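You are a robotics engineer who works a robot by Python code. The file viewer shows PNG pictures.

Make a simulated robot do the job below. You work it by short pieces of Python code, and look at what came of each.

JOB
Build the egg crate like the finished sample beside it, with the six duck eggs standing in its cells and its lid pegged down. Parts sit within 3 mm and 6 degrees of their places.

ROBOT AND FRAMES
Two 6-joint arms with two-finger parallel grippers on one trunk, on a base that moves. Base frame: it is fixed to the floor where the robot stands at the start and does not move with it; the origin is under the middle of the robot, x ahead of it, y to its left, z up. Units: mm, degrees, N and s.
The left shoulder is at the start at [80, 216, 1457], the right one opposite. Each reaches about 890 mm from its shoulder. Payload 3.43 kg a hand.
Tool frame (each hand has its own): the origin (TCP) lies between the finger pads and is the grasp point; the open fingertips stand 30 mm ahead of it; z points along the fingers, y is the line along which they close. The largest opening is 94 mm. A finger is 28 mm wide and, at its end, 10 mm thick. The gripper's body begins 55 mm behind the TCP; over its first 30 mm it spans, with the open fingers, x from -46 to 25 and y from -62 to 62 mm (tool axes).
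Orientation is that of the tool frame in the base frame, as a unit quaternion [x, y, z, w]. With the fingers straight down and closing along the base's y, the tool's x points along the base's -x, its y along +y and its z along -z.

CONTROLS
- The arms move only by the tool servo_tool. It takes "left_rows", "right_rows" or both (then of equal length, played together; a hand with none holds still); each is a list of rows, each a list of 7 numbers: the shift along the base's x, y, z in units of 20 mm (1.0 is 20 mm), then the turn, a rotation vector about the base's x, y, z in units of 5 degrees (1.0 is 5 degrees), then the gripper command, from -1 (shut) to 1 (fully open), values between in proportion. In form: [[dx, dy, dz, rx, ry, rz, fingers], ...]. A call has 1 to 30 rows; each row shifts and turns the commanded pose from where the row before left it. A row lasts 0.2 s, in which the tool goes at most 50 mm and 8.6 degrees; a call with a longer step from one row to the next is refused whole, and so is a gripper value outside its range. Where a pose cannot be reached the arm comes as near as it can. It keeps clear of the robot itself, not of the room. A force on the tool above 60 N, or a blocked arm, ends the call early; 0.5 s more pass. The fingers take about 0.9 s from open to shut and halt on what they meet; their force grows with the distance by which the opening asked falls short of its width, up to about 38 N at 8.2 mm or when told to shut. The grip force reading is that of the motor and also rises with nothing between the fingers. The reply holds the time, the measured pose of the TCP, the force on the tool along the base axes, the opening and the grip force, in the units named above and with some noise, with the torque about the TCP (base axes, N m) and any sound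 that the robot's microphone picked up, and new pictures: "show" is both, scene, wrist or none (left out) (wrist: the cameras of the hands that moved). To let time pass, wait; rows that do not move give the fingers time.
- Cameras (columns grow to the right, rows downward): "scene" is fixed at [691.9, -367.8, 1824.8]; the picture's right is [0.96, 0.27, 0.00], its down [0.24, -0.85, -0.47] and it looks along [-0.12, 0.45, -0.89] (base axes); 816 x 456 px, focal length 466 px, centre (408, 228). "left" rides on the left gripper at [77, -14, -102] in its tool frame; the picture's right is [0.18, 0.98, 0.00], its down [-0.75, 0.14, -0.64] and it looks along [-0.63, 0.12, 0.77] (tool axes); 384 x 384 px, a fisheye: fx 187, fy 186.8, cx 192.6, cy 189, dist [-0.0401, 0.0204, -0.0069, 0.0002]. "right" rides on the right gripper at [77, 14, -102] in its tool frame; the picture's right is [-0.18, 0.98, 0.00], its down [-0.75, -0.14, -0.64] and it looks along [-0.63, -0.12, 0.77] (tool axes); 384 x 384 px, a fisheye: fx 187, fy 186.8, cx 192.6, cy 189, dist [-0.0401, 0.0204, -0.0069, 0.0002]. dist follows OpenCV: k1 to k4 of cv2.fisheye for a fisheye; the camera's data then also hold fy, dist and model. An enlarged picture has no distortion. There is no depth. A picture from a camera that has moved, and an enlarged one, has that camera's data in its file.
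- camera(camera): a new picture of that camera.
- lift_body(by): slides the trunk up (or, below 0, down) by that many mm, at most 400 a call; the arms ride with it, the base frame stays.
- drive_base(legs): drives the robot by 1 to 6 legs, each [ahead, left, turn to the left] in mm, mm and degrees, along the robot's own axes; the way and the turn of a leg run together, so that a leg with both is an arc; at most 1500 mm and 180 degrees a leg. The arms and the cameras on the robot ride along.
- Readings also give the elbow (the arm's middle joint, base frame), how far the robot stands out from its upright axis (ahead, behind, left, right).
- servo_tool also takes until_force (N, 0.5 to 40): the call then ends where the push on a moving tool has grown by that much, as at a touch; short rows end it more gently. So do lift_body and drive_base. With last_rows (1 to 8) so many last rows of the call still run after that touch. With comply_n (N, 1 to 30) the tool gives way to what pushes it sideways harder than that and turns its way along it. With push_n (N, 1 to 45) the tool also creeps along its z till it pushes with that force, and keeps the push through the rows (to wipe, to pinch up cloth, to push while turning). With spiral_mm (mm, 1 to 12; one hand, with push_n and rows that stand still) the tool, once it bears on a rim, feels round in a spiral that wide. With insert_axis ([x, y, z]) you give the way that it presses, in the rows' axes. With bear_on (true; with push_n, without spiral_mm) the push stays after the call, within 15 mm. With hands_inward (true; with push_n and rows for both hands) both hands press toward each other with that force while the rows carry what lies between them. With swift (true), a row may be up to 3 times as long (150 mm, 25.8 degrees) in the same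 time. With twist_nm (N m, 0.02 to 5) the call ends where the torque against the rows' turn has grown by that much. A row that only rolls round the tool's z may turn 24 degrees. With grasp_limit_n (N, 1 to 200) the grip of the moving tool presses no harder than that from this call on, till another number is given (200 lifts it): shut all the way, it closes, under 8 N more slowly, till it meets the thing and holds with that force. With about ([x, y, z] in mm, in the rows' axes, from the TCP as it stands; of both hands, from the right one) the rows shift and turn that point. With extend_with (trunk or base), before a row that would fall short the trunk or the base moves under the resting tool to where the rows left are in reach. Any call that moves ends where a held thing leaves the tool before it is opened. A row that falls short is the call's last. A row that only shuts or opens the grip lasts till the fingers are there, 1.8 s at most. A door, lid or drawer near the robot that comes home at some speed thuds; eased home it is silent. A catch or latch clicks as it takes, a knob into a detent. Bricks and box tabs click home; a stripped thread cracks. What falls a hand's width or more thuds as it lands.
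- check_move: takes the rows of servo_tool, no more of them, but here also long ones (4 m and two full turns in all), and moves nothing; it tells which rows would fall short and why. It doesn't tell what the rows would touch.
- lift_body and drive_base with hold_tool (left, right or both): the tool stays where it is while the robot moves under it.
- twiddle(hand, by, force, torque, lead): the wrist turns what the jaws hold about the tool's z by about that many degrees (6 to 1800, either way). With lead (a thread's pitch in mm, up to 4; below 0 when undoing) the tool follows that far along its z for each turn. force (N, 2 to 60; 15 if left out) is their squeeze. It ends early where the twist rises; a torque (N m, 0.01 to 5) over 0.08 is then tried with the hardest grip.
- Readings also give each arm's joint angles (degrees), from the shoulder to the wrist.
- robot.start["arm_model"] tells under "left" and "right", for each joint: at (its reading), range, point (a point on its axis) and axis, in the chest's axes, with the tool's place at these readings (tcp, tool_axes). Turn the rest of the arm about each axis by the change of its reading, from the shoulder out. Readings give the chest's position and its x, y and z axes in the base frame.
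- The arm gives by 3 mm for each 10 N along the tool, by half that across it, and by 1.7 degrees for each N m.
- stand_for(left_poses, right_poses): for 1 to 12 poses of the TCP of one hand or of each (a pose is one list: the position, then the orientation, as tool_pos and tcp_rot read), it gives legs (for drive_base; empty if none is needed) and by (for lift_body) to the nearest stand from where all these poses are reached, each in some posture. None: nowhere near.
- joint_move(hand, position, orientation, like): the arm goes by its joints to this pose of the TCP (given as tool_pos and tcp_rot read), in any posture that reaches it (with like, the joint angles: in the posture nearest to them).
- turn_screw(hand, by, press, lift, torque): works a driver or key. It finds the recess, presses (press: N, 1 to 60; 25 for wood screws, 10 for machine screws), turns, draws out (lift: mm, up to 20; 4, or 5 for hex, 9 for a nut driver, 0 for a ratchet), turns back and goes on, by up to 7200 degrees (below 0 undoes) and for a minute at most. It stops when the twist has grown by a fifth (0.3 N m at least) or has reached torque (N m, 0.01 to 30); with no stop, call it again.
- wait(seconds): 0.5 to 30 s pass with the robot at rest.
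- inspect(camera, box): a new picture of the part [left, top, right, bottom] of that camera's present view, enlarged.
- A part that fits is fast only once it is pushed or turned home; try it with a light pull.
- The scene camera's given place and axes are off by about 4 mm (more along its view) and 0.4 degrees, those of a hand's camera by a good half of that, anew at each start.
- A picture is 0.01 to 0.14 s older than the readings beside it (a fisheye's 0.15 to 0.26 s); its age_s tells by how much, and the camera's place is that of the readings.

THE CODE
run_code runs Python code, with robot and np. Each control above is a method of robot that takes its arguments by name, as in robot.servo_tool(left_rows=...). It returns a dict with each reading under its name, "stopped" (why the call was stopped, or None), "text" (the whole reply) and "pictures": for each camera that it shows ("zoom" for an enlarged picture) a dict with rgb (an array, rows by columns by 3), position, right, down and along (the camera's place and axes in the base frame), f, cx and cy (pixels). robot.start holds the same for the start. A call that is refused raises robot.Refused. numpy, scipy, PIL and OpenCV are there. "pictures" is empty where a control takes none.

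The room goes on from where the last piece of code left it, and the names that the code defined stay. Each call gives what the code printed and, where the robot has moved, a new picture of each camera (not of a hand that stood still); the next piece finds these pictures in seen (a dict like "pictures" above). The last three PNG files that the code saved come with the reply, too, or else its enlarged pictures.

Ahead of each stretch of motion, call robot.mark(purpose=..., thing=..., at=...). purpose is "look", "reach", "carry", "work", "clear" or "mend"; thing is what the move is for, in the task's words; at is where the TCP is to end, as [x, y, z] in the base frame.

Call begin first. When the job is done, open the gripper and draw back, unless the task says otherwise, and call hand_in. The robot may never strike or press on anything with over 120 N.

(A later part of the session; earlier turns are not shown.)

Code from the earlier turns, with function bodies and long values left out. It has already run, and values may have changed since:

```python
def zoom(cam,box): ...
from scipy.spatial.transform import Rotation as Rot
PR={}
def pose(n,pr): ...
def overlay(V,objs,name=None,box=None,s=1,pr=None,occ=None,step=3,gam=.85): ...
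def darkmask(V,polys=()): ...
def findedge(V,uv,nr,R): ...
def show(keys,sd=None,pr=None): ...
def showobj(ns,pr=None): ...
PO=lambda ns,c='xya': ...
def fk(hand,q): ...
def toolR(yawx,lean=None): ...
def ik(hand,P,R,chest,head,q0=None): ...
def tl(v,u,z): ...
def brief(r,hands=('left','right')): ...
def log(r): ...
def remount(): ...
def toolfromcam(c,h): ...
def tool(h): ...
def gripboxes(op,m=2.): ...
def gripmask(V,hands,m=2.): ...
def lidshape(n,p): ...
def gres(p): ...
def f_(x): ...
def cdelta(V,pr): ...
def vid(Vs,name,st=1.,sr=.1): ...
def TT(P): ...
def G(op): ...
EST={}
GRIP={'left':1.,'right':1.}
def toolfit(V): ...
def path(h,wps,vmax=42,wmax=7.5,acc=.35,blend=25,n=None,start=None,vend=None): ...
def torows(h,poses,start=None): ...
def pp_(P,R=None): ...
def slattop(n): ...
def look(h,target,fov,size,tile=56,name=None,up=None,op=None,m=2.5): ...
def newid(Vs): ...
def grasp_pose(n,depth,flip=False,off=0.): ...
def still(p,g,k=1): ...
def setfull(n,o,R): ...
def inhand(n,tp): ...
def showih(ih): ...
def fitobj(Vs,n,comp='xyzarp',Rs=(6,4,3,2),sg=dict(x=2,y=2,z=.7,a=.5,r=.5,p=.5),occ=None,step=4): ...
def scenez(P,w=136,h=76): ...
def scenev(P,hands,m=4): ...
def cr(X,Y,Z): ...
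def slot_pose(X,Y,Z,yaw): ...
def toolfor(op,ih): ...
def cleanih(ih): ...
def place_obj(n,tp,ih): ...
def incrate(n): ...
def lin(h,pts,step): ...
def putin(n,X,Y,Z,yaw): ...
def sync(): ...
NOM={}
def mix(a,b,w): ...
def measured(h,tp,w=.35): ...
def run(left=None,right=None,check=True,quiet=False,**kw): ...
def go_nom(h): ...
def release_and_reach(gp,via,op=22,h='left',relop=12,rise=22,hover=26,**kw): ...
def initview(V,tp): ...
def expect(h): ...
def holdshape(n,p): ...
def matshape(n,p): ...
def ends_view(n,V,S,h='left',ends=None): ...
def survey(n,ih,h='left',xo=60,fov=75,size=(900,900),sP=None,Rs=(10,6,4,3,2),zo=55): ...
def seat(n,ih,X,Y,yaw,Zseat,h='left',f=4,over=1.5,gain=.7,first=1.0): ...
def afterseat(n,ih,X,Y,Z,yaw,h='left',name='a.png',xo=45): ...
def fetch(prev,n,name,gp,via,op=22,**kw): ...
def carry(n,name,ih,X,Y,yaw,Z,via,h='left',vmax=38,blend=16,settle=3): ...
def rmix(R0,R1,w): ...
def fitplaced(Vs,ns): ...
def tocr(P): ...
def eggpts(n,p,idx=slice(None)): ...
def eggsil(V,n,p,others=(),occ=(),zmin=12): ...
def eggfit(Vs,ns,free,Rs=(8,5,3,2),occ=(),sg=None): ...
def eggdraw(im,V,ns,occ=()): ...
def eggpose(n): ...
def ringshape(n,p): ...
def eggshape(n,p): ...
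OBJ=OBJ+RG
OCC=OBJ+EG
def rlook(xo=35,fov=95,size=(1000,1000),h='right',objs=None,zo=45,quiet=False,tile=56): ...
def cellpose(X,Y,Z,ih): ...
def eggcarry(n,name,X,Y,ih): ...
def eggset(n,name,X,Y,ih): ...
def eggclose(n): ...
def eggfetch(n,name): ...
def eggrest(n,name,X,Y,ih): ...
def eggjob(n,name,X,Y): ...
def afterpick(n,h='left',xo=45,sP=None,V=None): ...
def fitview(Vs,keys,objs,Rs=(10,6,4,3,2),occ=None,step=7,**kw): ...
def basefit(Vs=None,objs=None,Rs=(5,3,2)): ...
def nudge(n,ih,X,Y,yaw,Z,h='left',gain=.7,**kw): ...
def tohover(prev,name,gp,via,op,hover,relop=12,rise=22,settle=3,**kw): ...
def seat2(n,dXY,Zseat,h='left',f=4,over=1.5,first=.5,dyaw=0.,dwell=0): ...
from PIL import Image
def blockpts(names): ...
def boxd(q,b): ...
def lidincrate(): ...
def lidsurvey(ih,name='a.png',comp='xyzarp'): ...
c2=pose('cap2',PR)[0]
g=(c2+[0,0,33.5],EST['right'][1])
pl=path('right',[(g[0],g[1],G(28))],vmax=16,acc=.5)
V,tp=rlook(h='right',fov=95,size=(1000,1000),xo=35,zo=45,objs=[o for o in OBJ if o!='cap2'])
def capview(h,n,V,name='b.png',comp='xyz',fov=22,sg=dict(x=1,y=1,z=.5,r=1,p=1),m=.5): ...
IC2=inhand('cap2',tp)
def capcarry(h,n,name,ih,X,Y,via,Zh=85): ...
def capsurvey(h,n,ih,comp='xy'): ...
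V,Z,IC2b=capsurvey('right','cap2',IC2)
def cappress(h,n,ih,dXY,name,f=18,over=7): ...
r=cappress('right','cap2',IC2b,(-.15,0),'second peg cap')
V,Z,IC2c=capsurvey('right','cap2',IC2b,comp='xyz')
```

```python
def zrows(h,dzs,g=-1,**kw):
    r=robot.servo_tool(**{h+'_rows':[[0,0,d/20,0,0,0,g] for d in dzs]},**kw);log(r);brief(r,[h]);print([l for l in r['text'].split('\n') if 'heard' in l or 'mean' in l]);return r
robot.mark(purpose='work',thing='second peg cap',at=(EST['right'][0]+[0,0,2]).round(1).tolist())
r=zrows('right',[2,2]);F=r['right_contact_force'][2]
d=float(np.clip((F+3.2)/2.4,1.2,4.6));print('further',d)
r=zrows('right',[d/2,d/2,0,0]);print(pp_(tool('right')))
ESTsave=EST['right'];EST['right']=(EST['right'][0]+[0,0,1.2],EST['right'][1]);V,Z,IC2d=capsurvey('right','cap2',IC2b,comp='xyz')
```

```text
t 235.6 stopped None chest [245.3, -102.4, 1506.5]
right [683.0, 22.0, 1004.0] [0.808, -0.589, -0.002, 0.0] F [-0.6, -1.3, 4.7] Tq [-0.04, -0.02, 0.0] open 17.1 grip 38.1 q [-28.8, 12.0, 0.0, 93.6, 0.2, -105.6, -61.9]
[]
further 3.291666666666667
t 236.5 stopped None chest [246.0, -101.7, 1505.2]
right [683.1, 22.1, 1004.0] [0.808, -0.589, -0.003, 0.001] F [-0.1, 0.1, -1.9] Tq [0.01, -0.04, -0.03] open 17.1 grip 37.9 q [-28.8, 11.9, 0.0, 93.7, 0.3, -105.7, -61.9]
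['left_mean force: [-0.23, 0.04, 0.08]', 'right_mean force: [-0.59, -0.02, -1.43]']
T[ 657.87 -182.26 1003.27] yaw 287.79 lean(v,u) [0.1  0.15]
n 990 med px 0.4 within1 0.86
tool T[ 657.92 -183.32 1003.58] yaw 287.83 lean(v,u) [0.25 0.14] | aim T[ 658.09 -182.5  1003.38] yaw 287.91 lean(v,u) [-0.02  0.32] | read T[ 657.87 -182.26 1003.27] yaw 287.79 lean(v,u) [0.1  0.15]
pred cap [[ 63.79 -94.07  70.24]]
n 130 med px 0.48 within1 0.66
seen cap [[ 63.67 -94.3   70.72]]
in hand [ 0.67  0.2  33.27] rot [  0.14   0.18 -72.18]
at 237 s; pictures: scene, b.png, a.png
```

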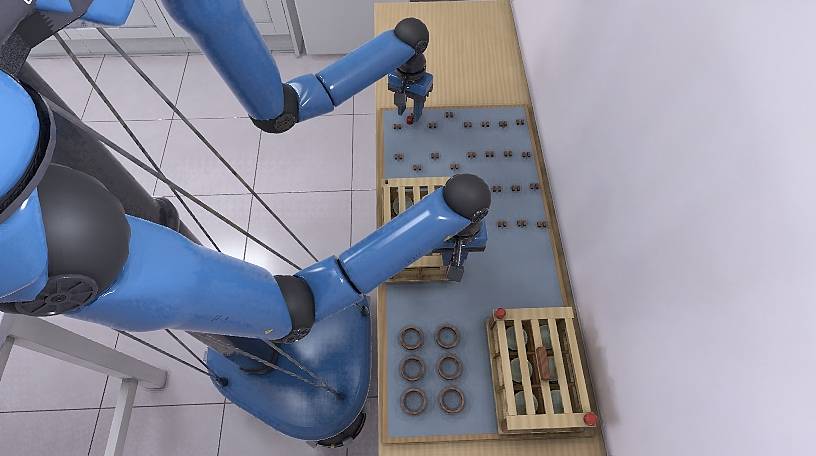

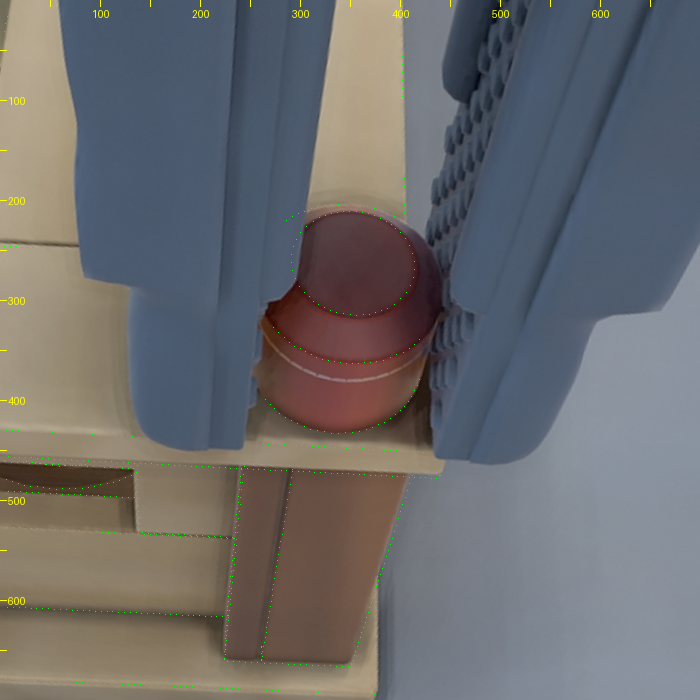

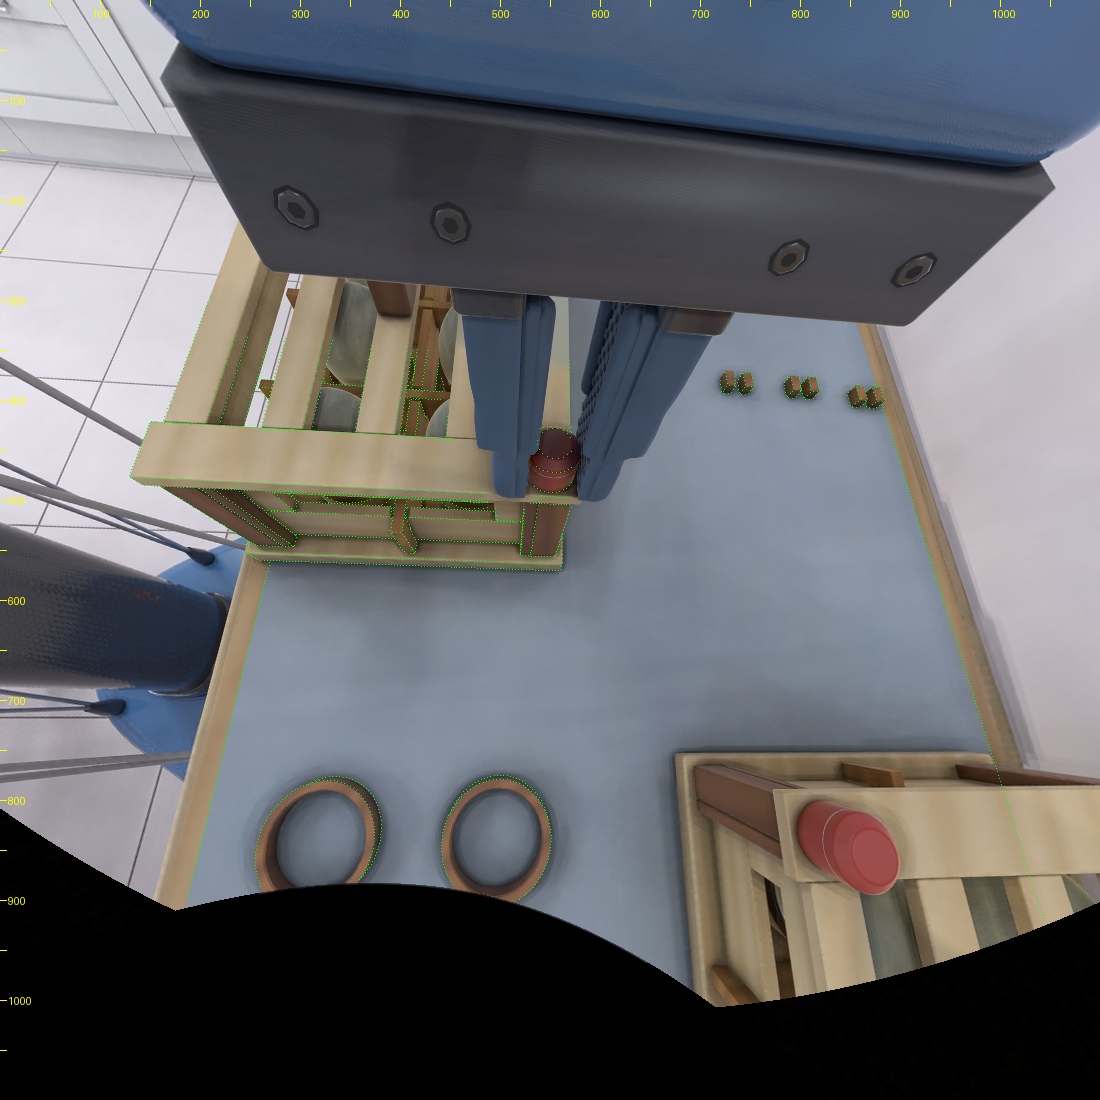

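```python
setfull('cap2',cr(64,-94,70),np.eye(3))
P,R=EST['right'];NOM['right']=EST['right'];t0=TT(P)
GRIP['right']=G(30);endR=tl(625,-380,1035)
pl=path('right',[(P+[0,0,26],R,G(34)),(tl(650,-230,1035),R,G(55)),(endR,R,1)],blend=12,vmax=38);GRIP['right']=-1
print([np.round(TT(p[0])).astype(int).tolist() for p in pl])
c=robot.check_move(right_rows=torows('right',pl))['text'];assert 'every row is in reach' in c,c
robot.mark(purpose='clear',thing='second peg cap',at=endR.round(1).tolist())
run(right=[(P,R,G(30))],quiet=True);r=run(right=pl)
S=scenez(cr(0,0,60),w=204,h=114);overlay(S,OBJ,'c.png',occ=OCC)
c1=pose('cap1',PR)[0];g=(c1+[0,0,33.7],EST['left'][1])
pl=path('left',[(g[0],g[1],G(28))],vmax=16,acc=.5)
robot.mark(purpose='reach',thing='first peg cap',at=g[0].round(1).tolist())
r=run(left=pl+still(g,-1,2))
V,tp=rlook(h='left',fov=95,size=(1000,1000),xo=35,zo=45,objs=[o for o in OBJ if o!='cap1']);measured('left',tp)
Z=capview('left','cap1',V,comp='xy');print(TT(pose('cap1',PR)[0]));IC1=inhand('cap1',tp);showih(IC1)
```

```text
[[658, -183, 1014], [657, -190, 1030], [651, -223, 1034], [645, -258, 1035], [639, -293, 1035], [634, -329, 1035], [629, -355, 1035], [626, -373, 1035], [625, -380, 1035]]
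rows 9 t 239.4 stopped None chest [245.9, -101.8, 1505.3]
right [710.5, -176.9, 1035.7] [0.808, -0.589, 0.001, 0.0] F [-0.5, 0.2, -0.6] Tq [0.03, 0.0, -0.02] open 91.9 grip 0.1 q [-1.5, 0.0, 0.0, 114.4, -0.1, -114.4, -89.3]
rows 6 t 241.2 stopped None chest [245.9, -101.9, 1505.3]
left [490.7, 406.5, 923.1] [-0.637, 0.771, -0.001, -0.002] F [0.3, 0.0, -0.4] Tq [0.02, -0.02, 0.0] open 16.7 grip 38.1 q [33.3, 1.1, 0.0, 92.4, 0.0, -93.8, 28.7]
n 427 med px 0.26 within1 0.86
tool T[589.92 241.45 922.07] yaw 259.16 lean(v,u) [-0.13  0.29] | aim T[590.56 242.14 921.29] yaw 259.16 lean(v,u) [-0.05  0.05] | read T[589.36 240.62 921.46] yaw 259.01 lean(v,u) [-0.17  0.26]
n 124 med px 1.11 within1 0.48
[590.13 242.51 887.59]
in hand [-1.18  0.21 34.48] rot [-0.01 -0.34 79.16]
at 241 s; pictures: scene, right, left, c.png, b.png
```

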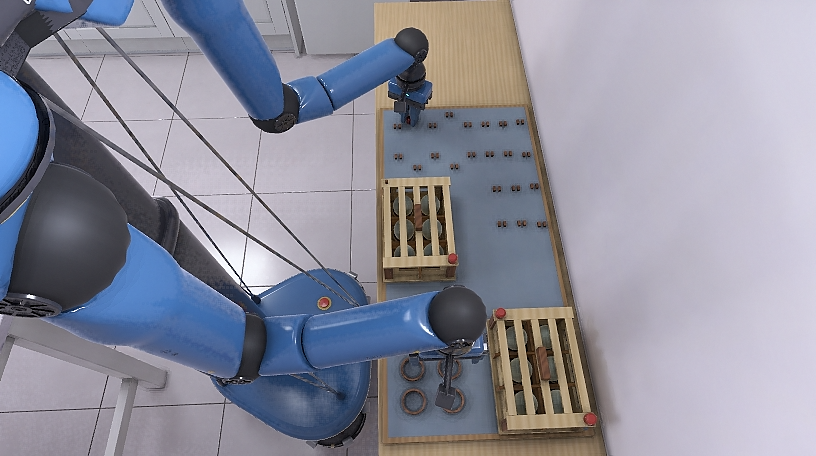

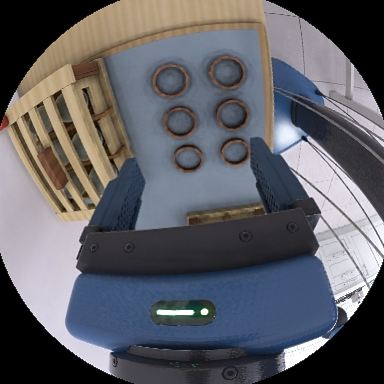

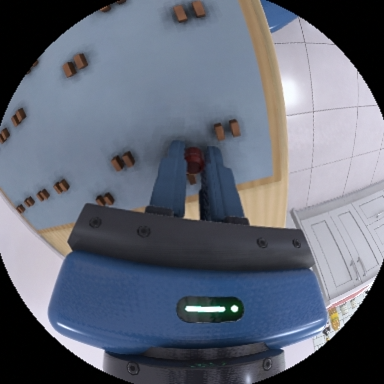

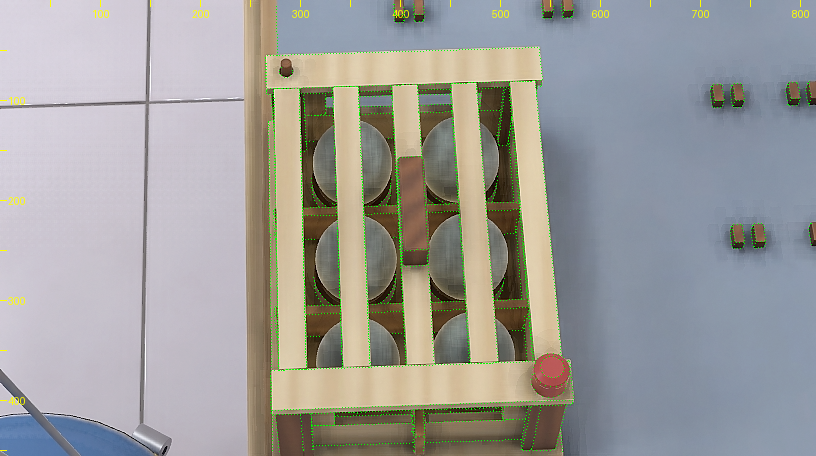

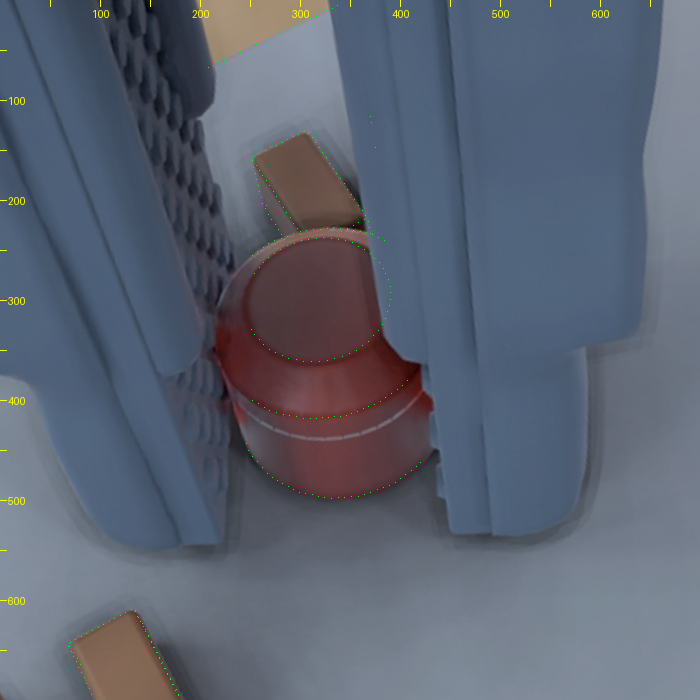

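```python
r=capcarry('left','cap1','first peg cap',IC1,-64,94,lambda a,b,R0,R1:[(tl(a[0],a[1]-1,a[2]+24),R0,-1),(tl(b[0]+16,b[1]+62,1026),R1,-1),(tl(b[0]+3,b[1]+12,1030),R1,-1)])
V,Z,IC1b=capsurvey('left','cap1',IC1)
```

```text
[[590, 241, 931], [589, 234, 949], [581, 203, 963], [573, 172, 977], [565, 141, 991], [557, 110, 1006], [549, 79, 1020], [541, 46, 1028], [534, 20, 1029], [530, 6, 1025], [530, 3, 1019]]
rows 15 t 244.3 stopped None chest [245.8, -102.0, 1505.3]
left [503.5, 162.3, 1019.3] [-0.637, 0.771, -0.001, -0.002] F [-0.5, 0.4, 0.3] Tq [-0.02, 0.0, -0.02] open 16.7 grip 38.2 q [-8.9, -15.7, 0.0, 126.3, 0.2, -110.8, 71.0]
n 1972 med px 0.46 within1 0.78
tool T[ 529.45    3.18 1018.75] yaw 259.21 lean(v,u) [-0.02  0.17] | aim T[ 529.81    3.46 1019.07] yaw 259.09 lean(v,u) [-0.13  0.29] | read T[ 529.39    4.48 1019.68] yaw 259.05 lean(v,u) [-0.19  0.15]
pred cap [[-64.3   93.82  84.68]]
n 119 med px 0.51 within1 0.7
seen cap [[-64.3   93.72  84.68]]
in hand [-1.09  0.16 34.48] rot [-0.01 -0.34 79.16]
at 244 s; pictures: scene, left, b.png, a.png
```

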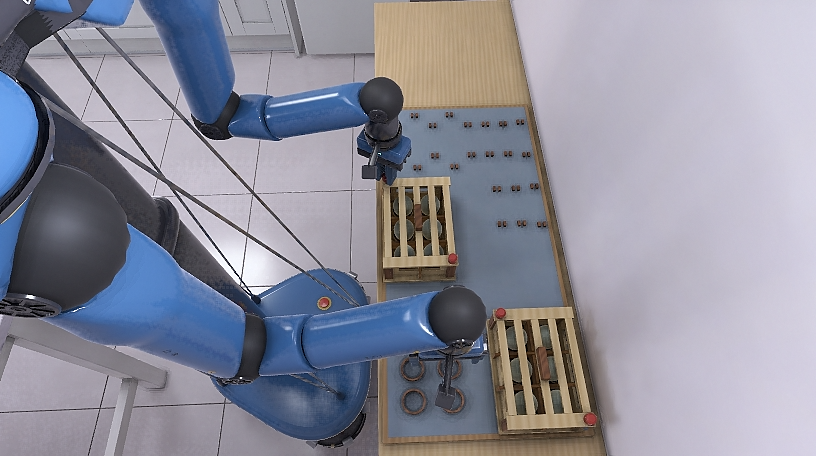

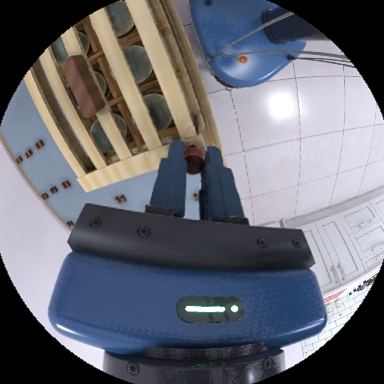

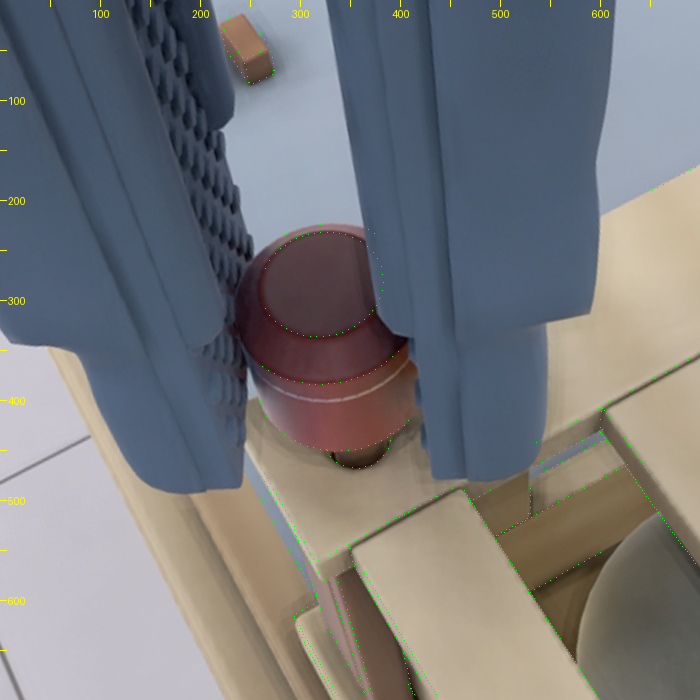

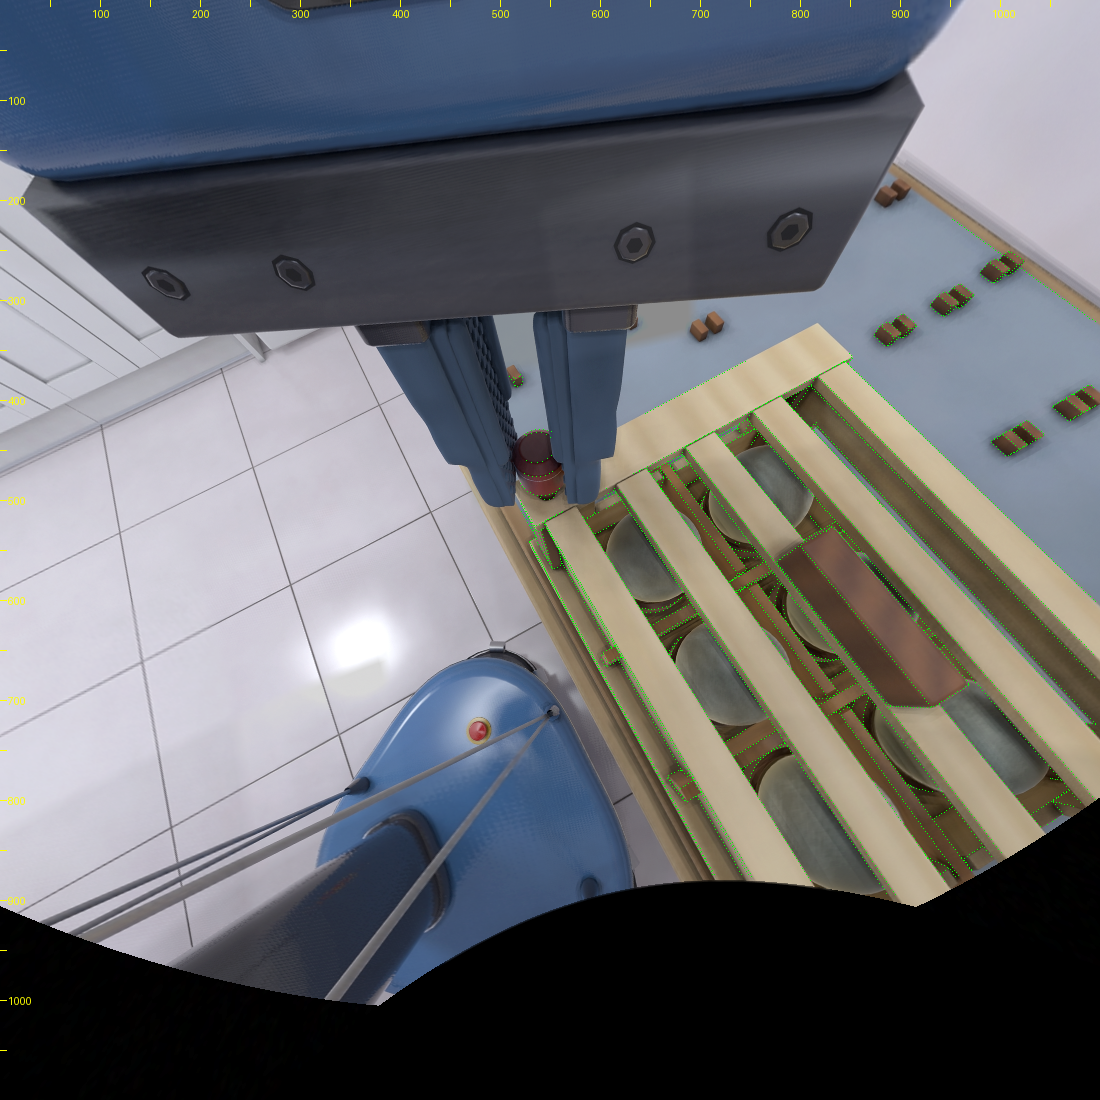

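```python
r=cappress('left','cap1',IC1b,(.25,.2),'first peg cap',over=6.5)
print([l for l in r['text'].split('\n') if 'heard' in l])
V,Z,IC1c=capsurvey('left','cap1',IC1b,comp='xyz')
```

```text
rows 12 t 247.0 stopped None chest [245.2, -102.7, 1506.8]
left [505.1, 161.4, 1004.0] [-0.637, 0.771, 0.0, 0.0] F [-2.6, 0.9, 16.6] Tq [0.06, 0.09, 0.01] open 16.7 grip 38.4 q [-8.9, -16.2, 0.0, 123.8, 0.0, -107.7, 71.0]
t: 247.0
left_tool_pos: [505.1, 161.4, 1004.0]
left_tcp_rot: [-0.637, 0.771, 0.0, 0.0]
left_contact_force: [-2.6, 0.9, 16.6]
left_ft_torque: [0.06, 0.09, 0.01]
left_opening: 16.7
left_grip_force: 38.4
[]
bottom by reading 70.1
['heard: snap']
n 833 med px 0.76 within1 0.58
tool T[530.79   3.12 997.98] yaw 259.23 lean(v,u) [0.26 0.08] | aim T[529.7    3.38 997.57] yaw 259.21 lean(v,u) [-0.02  0.17] | read T[ 527.89    3.84 1005.12] yaw 259.15 lean(v,u) [ 0.01 -0.03]
pred cap [[-62.91  93.82  63.91]]
n 85 med px 0.72 within1 0.64
seen cap [[-62.94  93.57  64.32]]
in hand [-0.85  0.07 34.07] rot [-0.01 -0.34 79.16]
at 247 s; pictures: scene, left, b.png, a.png
```

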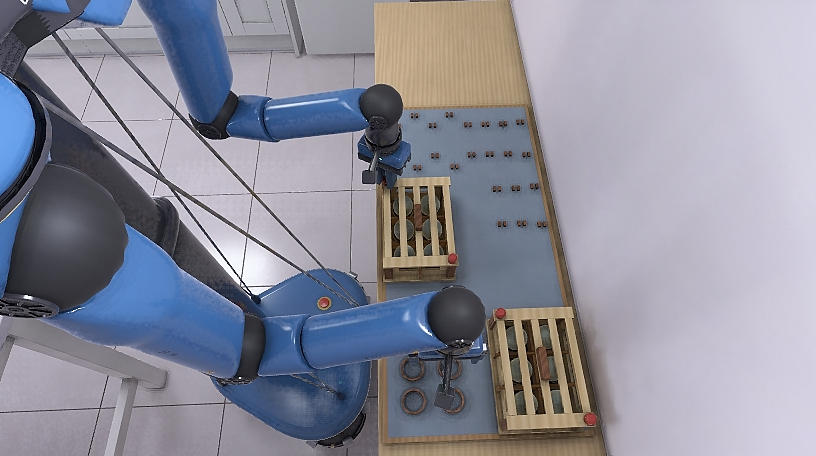

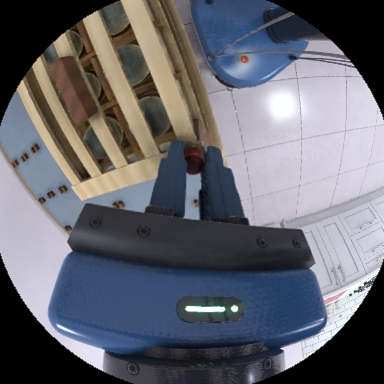

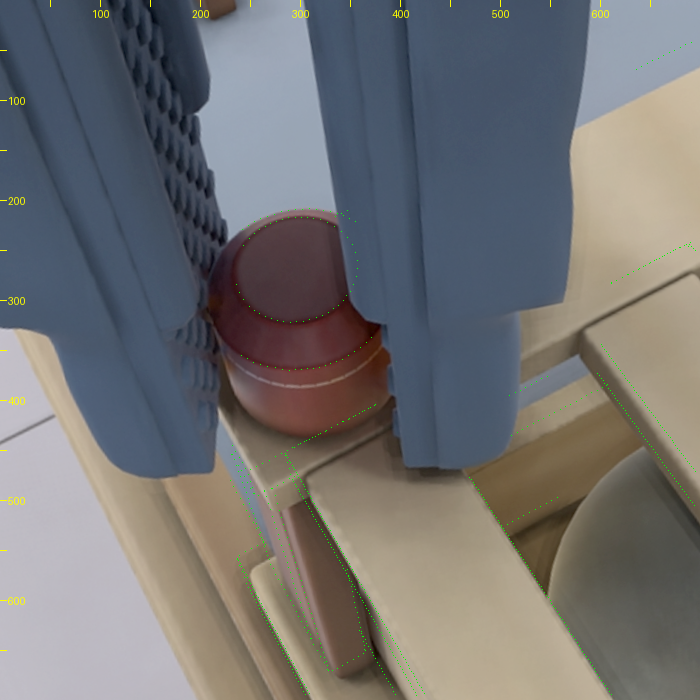

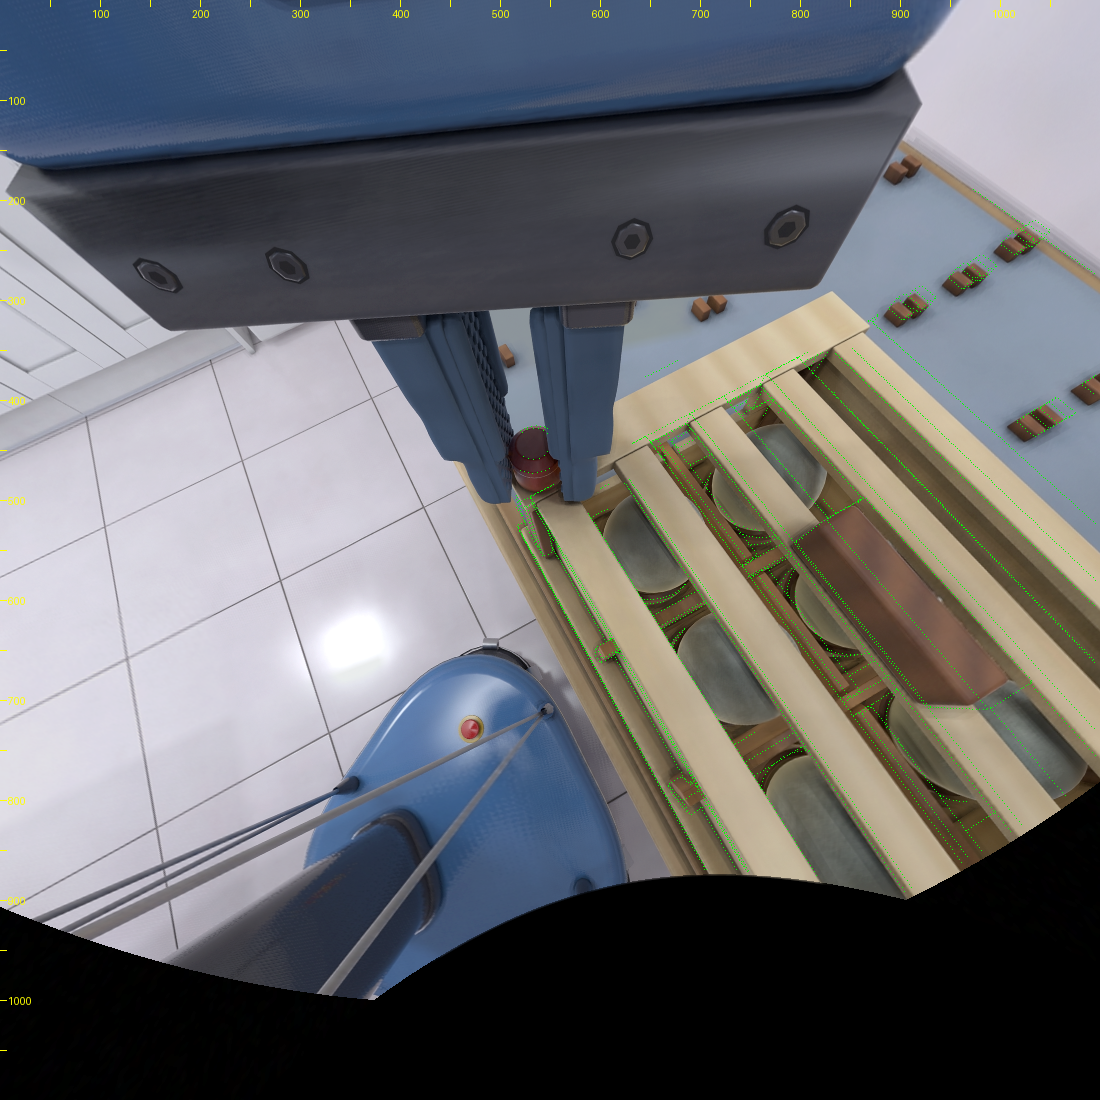

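```python
Pexp=tl(529.7,3.4,1004.3);Rexp=EST['left'][1]
robot.mark(purpose='work',thing='first peg cap',at=(Pexp+[0,0,1]).round(1).tolist())
r=zrows('left',[2.2,2.2]);F=r['left_contact_force'][2]
d=float(np.clip((F+3.6)/2.4,1.2,4.6));print('further',d)
r=zrows('left',[d/2,d/2,0,0]);print(pp_(tool('left')))
EST['left']=(Pexp,toolR(259.2));V,Z,IC1d=capsurvey('left','cap1',IC1b,comp='xyz')
```

```text
t 247.7 stopped None chest [246.4, -102.7, 1505.9]
left [505.2, 161.4, 1004.0] [-0.637, 0.771, 0.0, -0.001] F [-1.4, -0.4, 3.0] Tq [0.06, 0.0, -0.02] open 16.7 grip 38.2 q [-8.9, -16.3, 0.0, 124.0, 0.1, -107.8, 71.0]
[]
further 2.75
t 248.6 stopped None chest [246.8, -102.4, 1506.0]
left [505.3, 161.5, 1004.1] [-0.637, 0.771, -0.001, -0.002] F [0.0, -0.2, -2.9] Tq [0.05, -0.02, -0.03] open 16.7 grip 37.9 q [-8.9, -16.2, 0.0, 124.0, 0.2, -107.9, 71.0]
['left_mean force: [0.06, -0.21, -2.27]', 'right_mean force: [-0.08, -0.13, -0.16]']
T[ 528.17    3.16 1004.84] yaw 259.12 lean(v,u) [-0.15  0.12]
n 907 med px 0.9 within1 0.52
tool T[530.95   3.38 997.54] yaw 259.22 lean(v,u) [0.02 0.21] | aim T[ 529.7    3.4 1004.3] yaw 259.20 lean(v,u) [0. 0.] | read T[ 528.17    3.16 1004.84] yaw 259.12 lean(v,u) [-0.15  0.12]
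pred cap [[-62.82  93.94  63.47]]
n 85 med px 0.69 within1 0.66
seen cap [[-62.82  93.8   63.7 ]]
in hand [-0.96  0.09 34.25] rot [-0.01 -0.34 79.16]
at 249 s; pictures: scene, b.png, a.png
```

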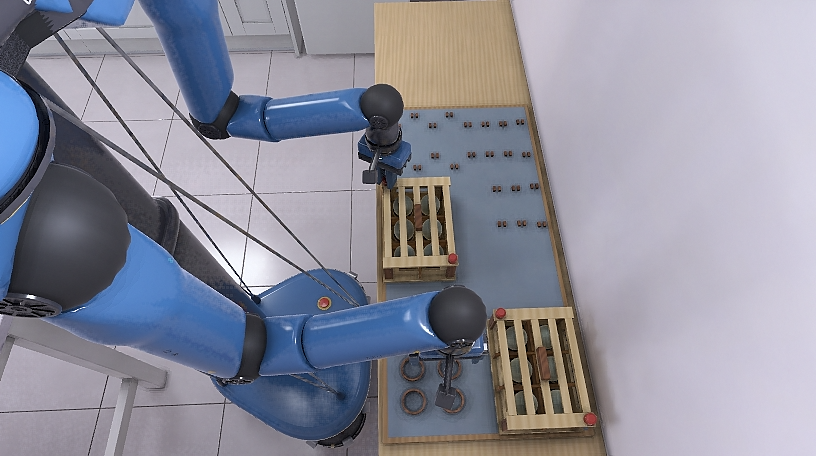

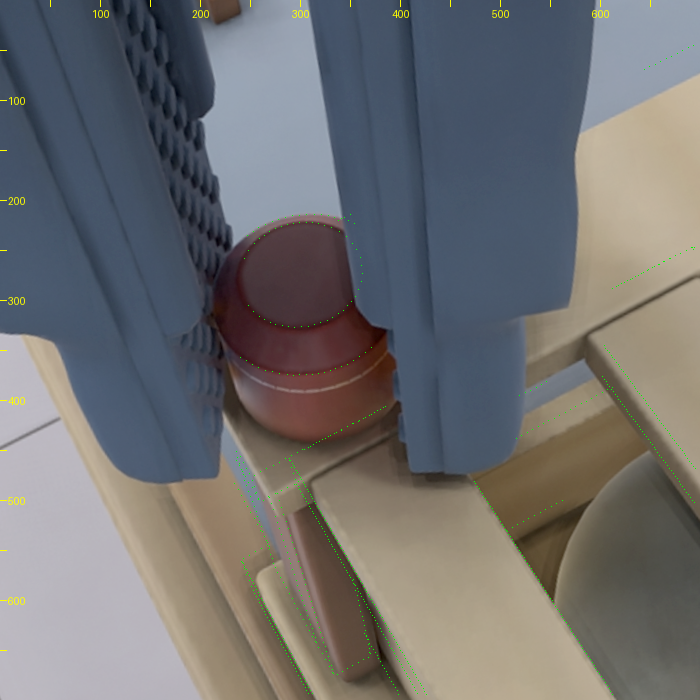

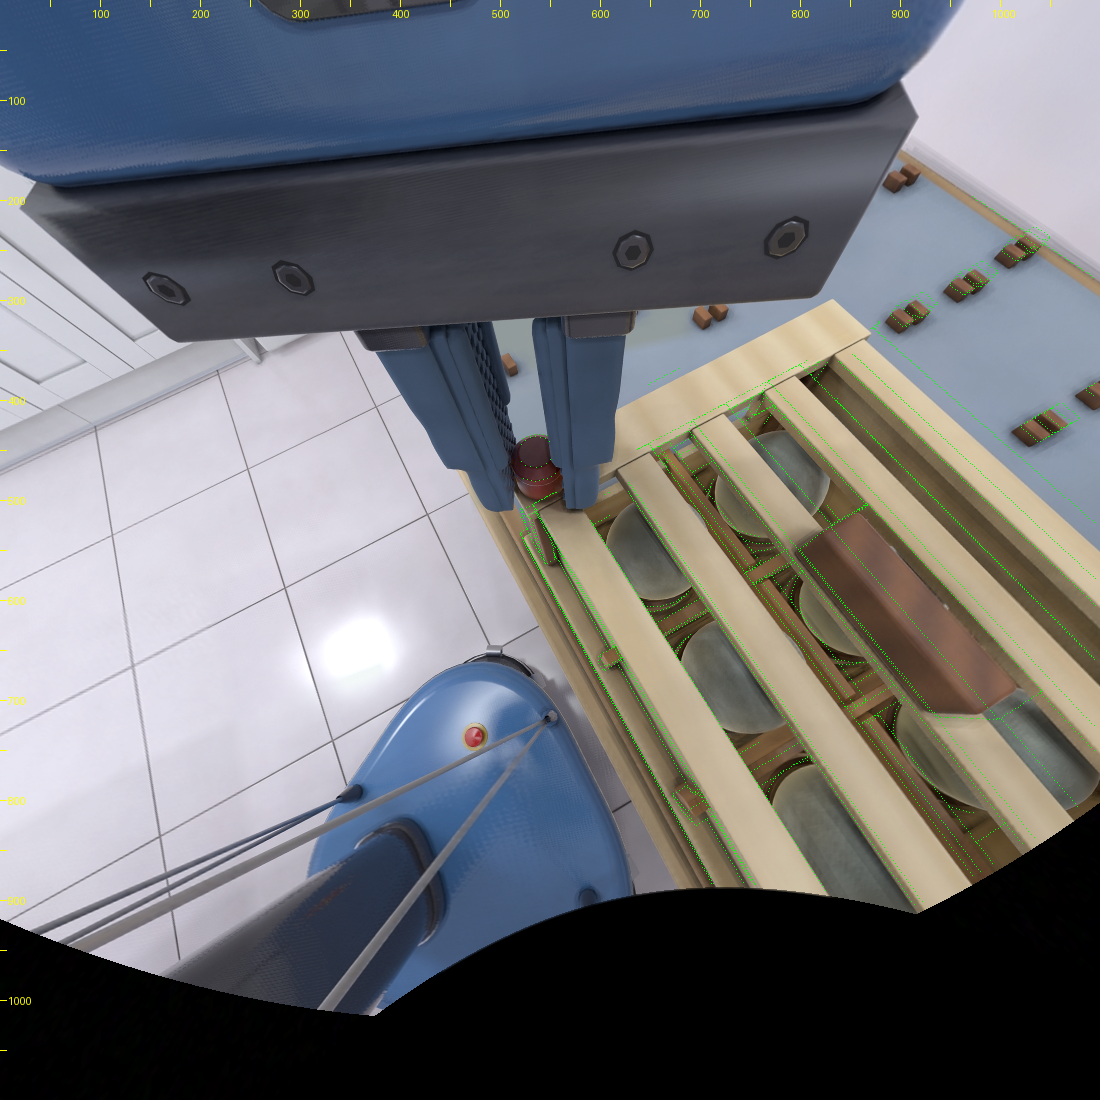

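```python
EST['left']=NOM['left']=(Pexp,toolR(259.2));V,Z,IC1d=capsurvey('left','cap1',IC1b,comp='xyz')
```

```text
n 1988 med px 0.47 within1 0.76
tool T[ 529.53    3.13 1003.91] yaw 259.21 lean(v,u) [-0.02  0.19] | aim T[ 529.7    3.4 1004.3] yaw 259.20 lean(v,u) [0. 0.] | read T[ 528.17    3.16 1004.84] yaw 259.12 lean(v,u) [-0.15  0.12]
pred cap [[-64.24  93.66  69.84]]
n 114 med px 0.7 within1 0.66
seen cap [[-64.24  93.63  69.95]]
in hand [-1.06  0.14 34.37] rot [-0.01 -0.34 79.16]
at 249 s; pictures: b.png, a.png
```

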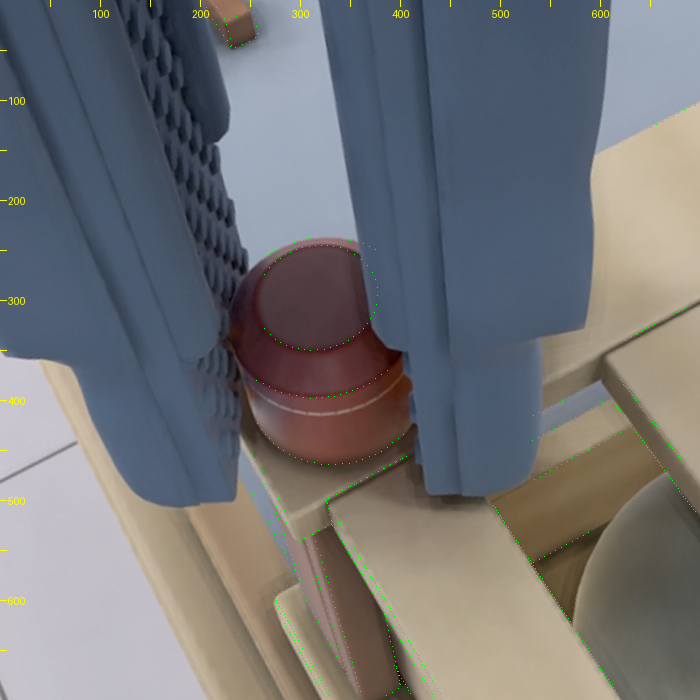

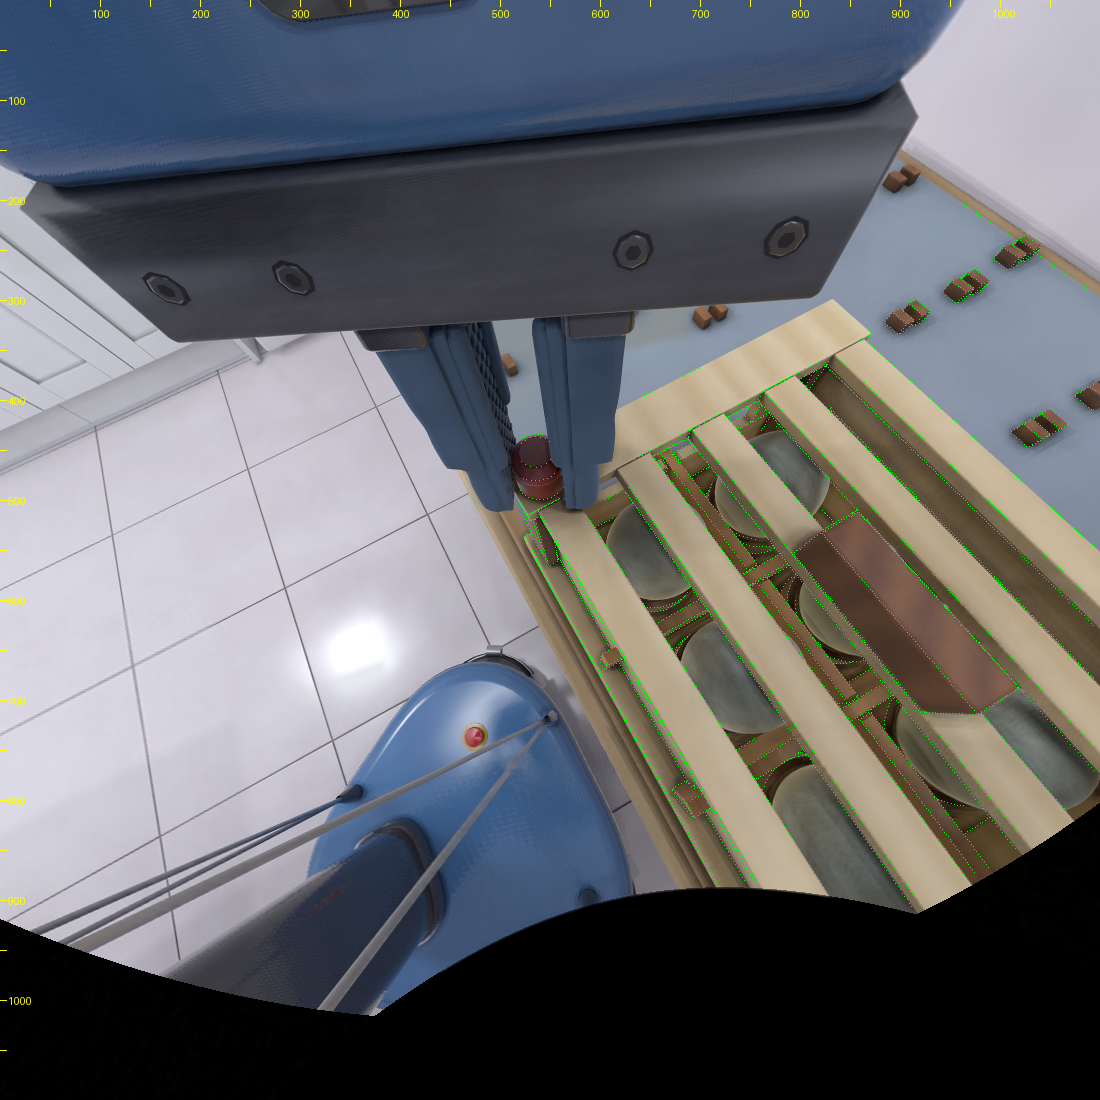

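```python
setfull('cap1',cr(-64,94,70),np.eye(3))
P,R=EST['left'];NOM['left']=EST['left']
GRIP['left']=G(30);endL=tl(545,200,1034)
pl=path('left',[(P+[0,0,26],R,G(34)),(tl(533,52,1033),R,G(55)),(endL,R,1)],blend=12,vmax=38);GRIP['left']=-1
print([np.round(TT(p[0])).astype(int).tolist() for p in pl])
c=robot.check_move(left_rows=torows('left',pl))['text'];assert 'every row is in reach' in c,c
robot.mark(purpose='clear',thing='first peg cap',at=endL.round(1).tolist())
run(left=[(P,R,G(30))],quiet=True);r=run(left=pl);print([l for l in r['text'].split('\n') if 'heard' in l])
S=scenez(cr(0,0,45),w=218,h=122);overlay(S,OBJ,'a.png',occ=OCC);Image.fromarray(S['rgb']).save('b.png')
z=zoom('scene',[430,305,680,445]);Image.fromarray(z['rgb']).save('c.png')
keep=dict(PR)
S2=scenez(cr(0,50,60));S3=scenez(cr(0,-60,50))
fitobj([S2,S3],'lid','xyza',sg=dict(x=2,y=2,z=2,a=1),occ=OCC);lidincrate()
for n in('cap1','cap2'): fitobj([S2,S3],n,'xyz',sg=dict(x=.5,y=.5,z=3),occ=OCC);print(n,tocr(pose(n,PR)[0]).round(1))
fitobj([S2,S3],'base','xya',occ=OCC);print(TT(pose('base',PR)[0]),PR['base.a'])
PR.update(keep)
```

```text
[[530, 3, 1014], [530, 9, 1030], [532, 43, 1032], [535, 78, 1033], [538, 113, 1033], [541, 148, 1034], [543, 175, 1034], [544, 193, 1034], [545, 200, 1034]]
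rows 9 t 251.9 stopped None chest [246.8, -102.4, 1506.1]
left [459.2, 355.8, 1036.7] [-0.636, 0.772, -0.002, -0.004] F [-0.2, -0.3, -0.7] Tq [0.02, 0.0, 0.02] open 91.6 grip 0.1 q [31.7, -5.8, 0.0, 120.5, 0.2, -115.1, 30.3]
[]
n 3376 med px 0.34 within1 0.89
holes [ 64.76 -93.73  64.71] [-64.07  93.7   64.71] mid [ 0.35 -0.02 64.71] ypr [0.25 0.   0.  ]
n 37 med px 0.61 within1 0.78
cap1 [[-63.9  94.1  70.2]]
n 55 med px 0.35 within1 0.76
cap2 [[ 64.  -93.9  69.8]]
n 896 med px 0.45 within1 0.84
[594.14 -89.25 887.59] 17.436812054724932
at 252 s; pictures: scene, left, a.png, b.png, c.png
```

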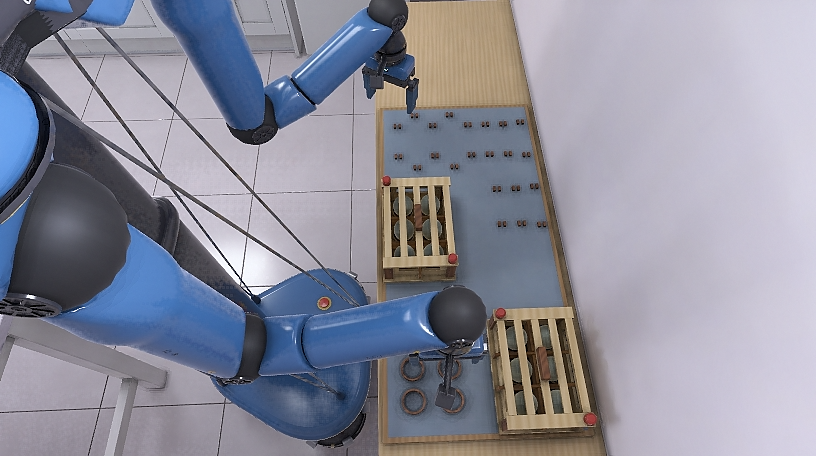

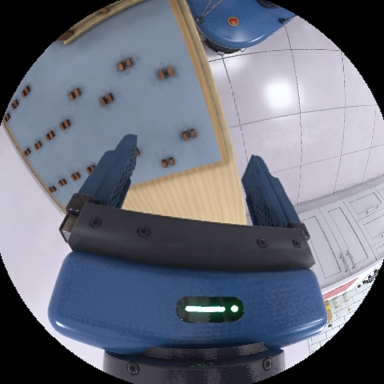

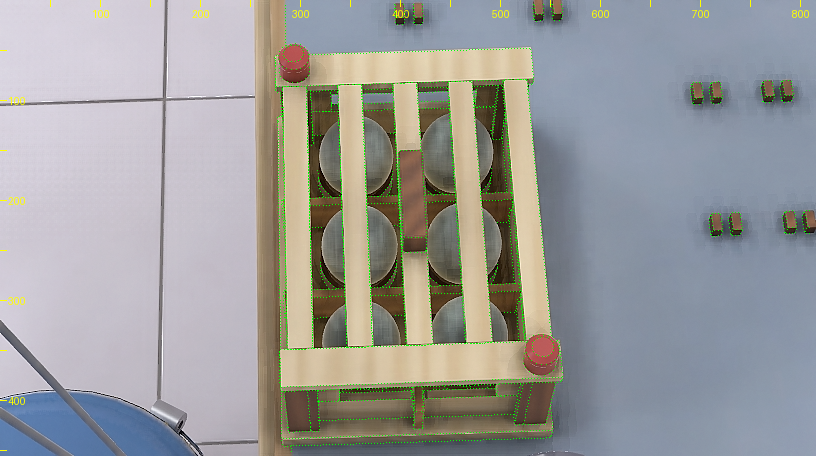

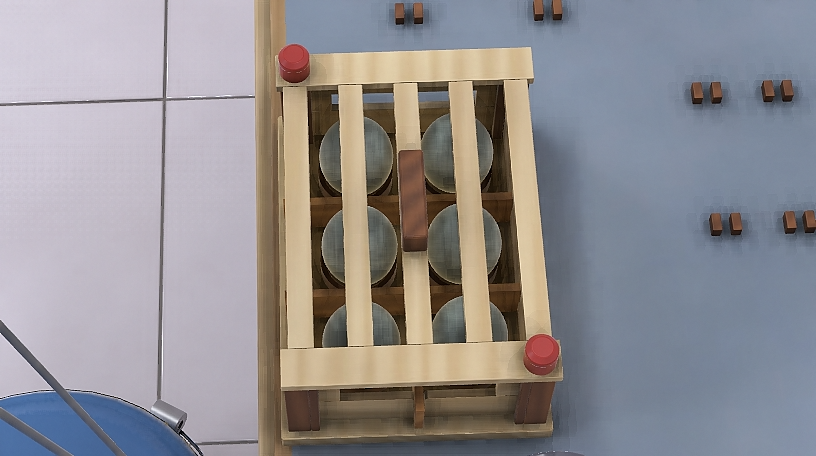

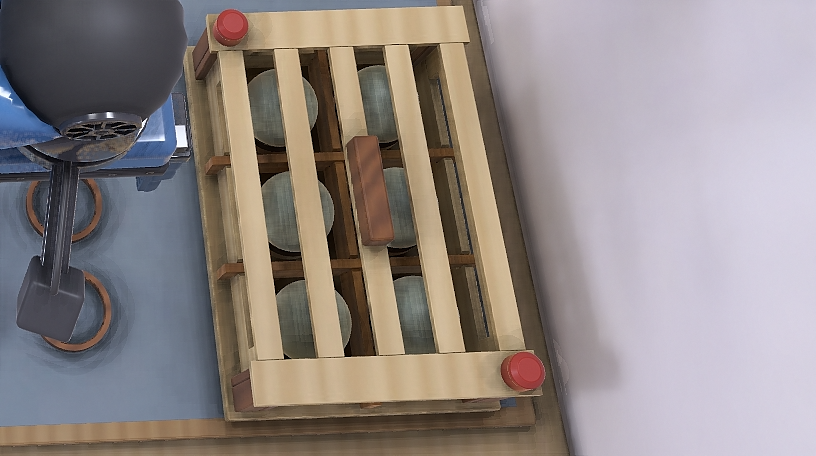

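Request:
hand_in()

```text
Handed in.
```

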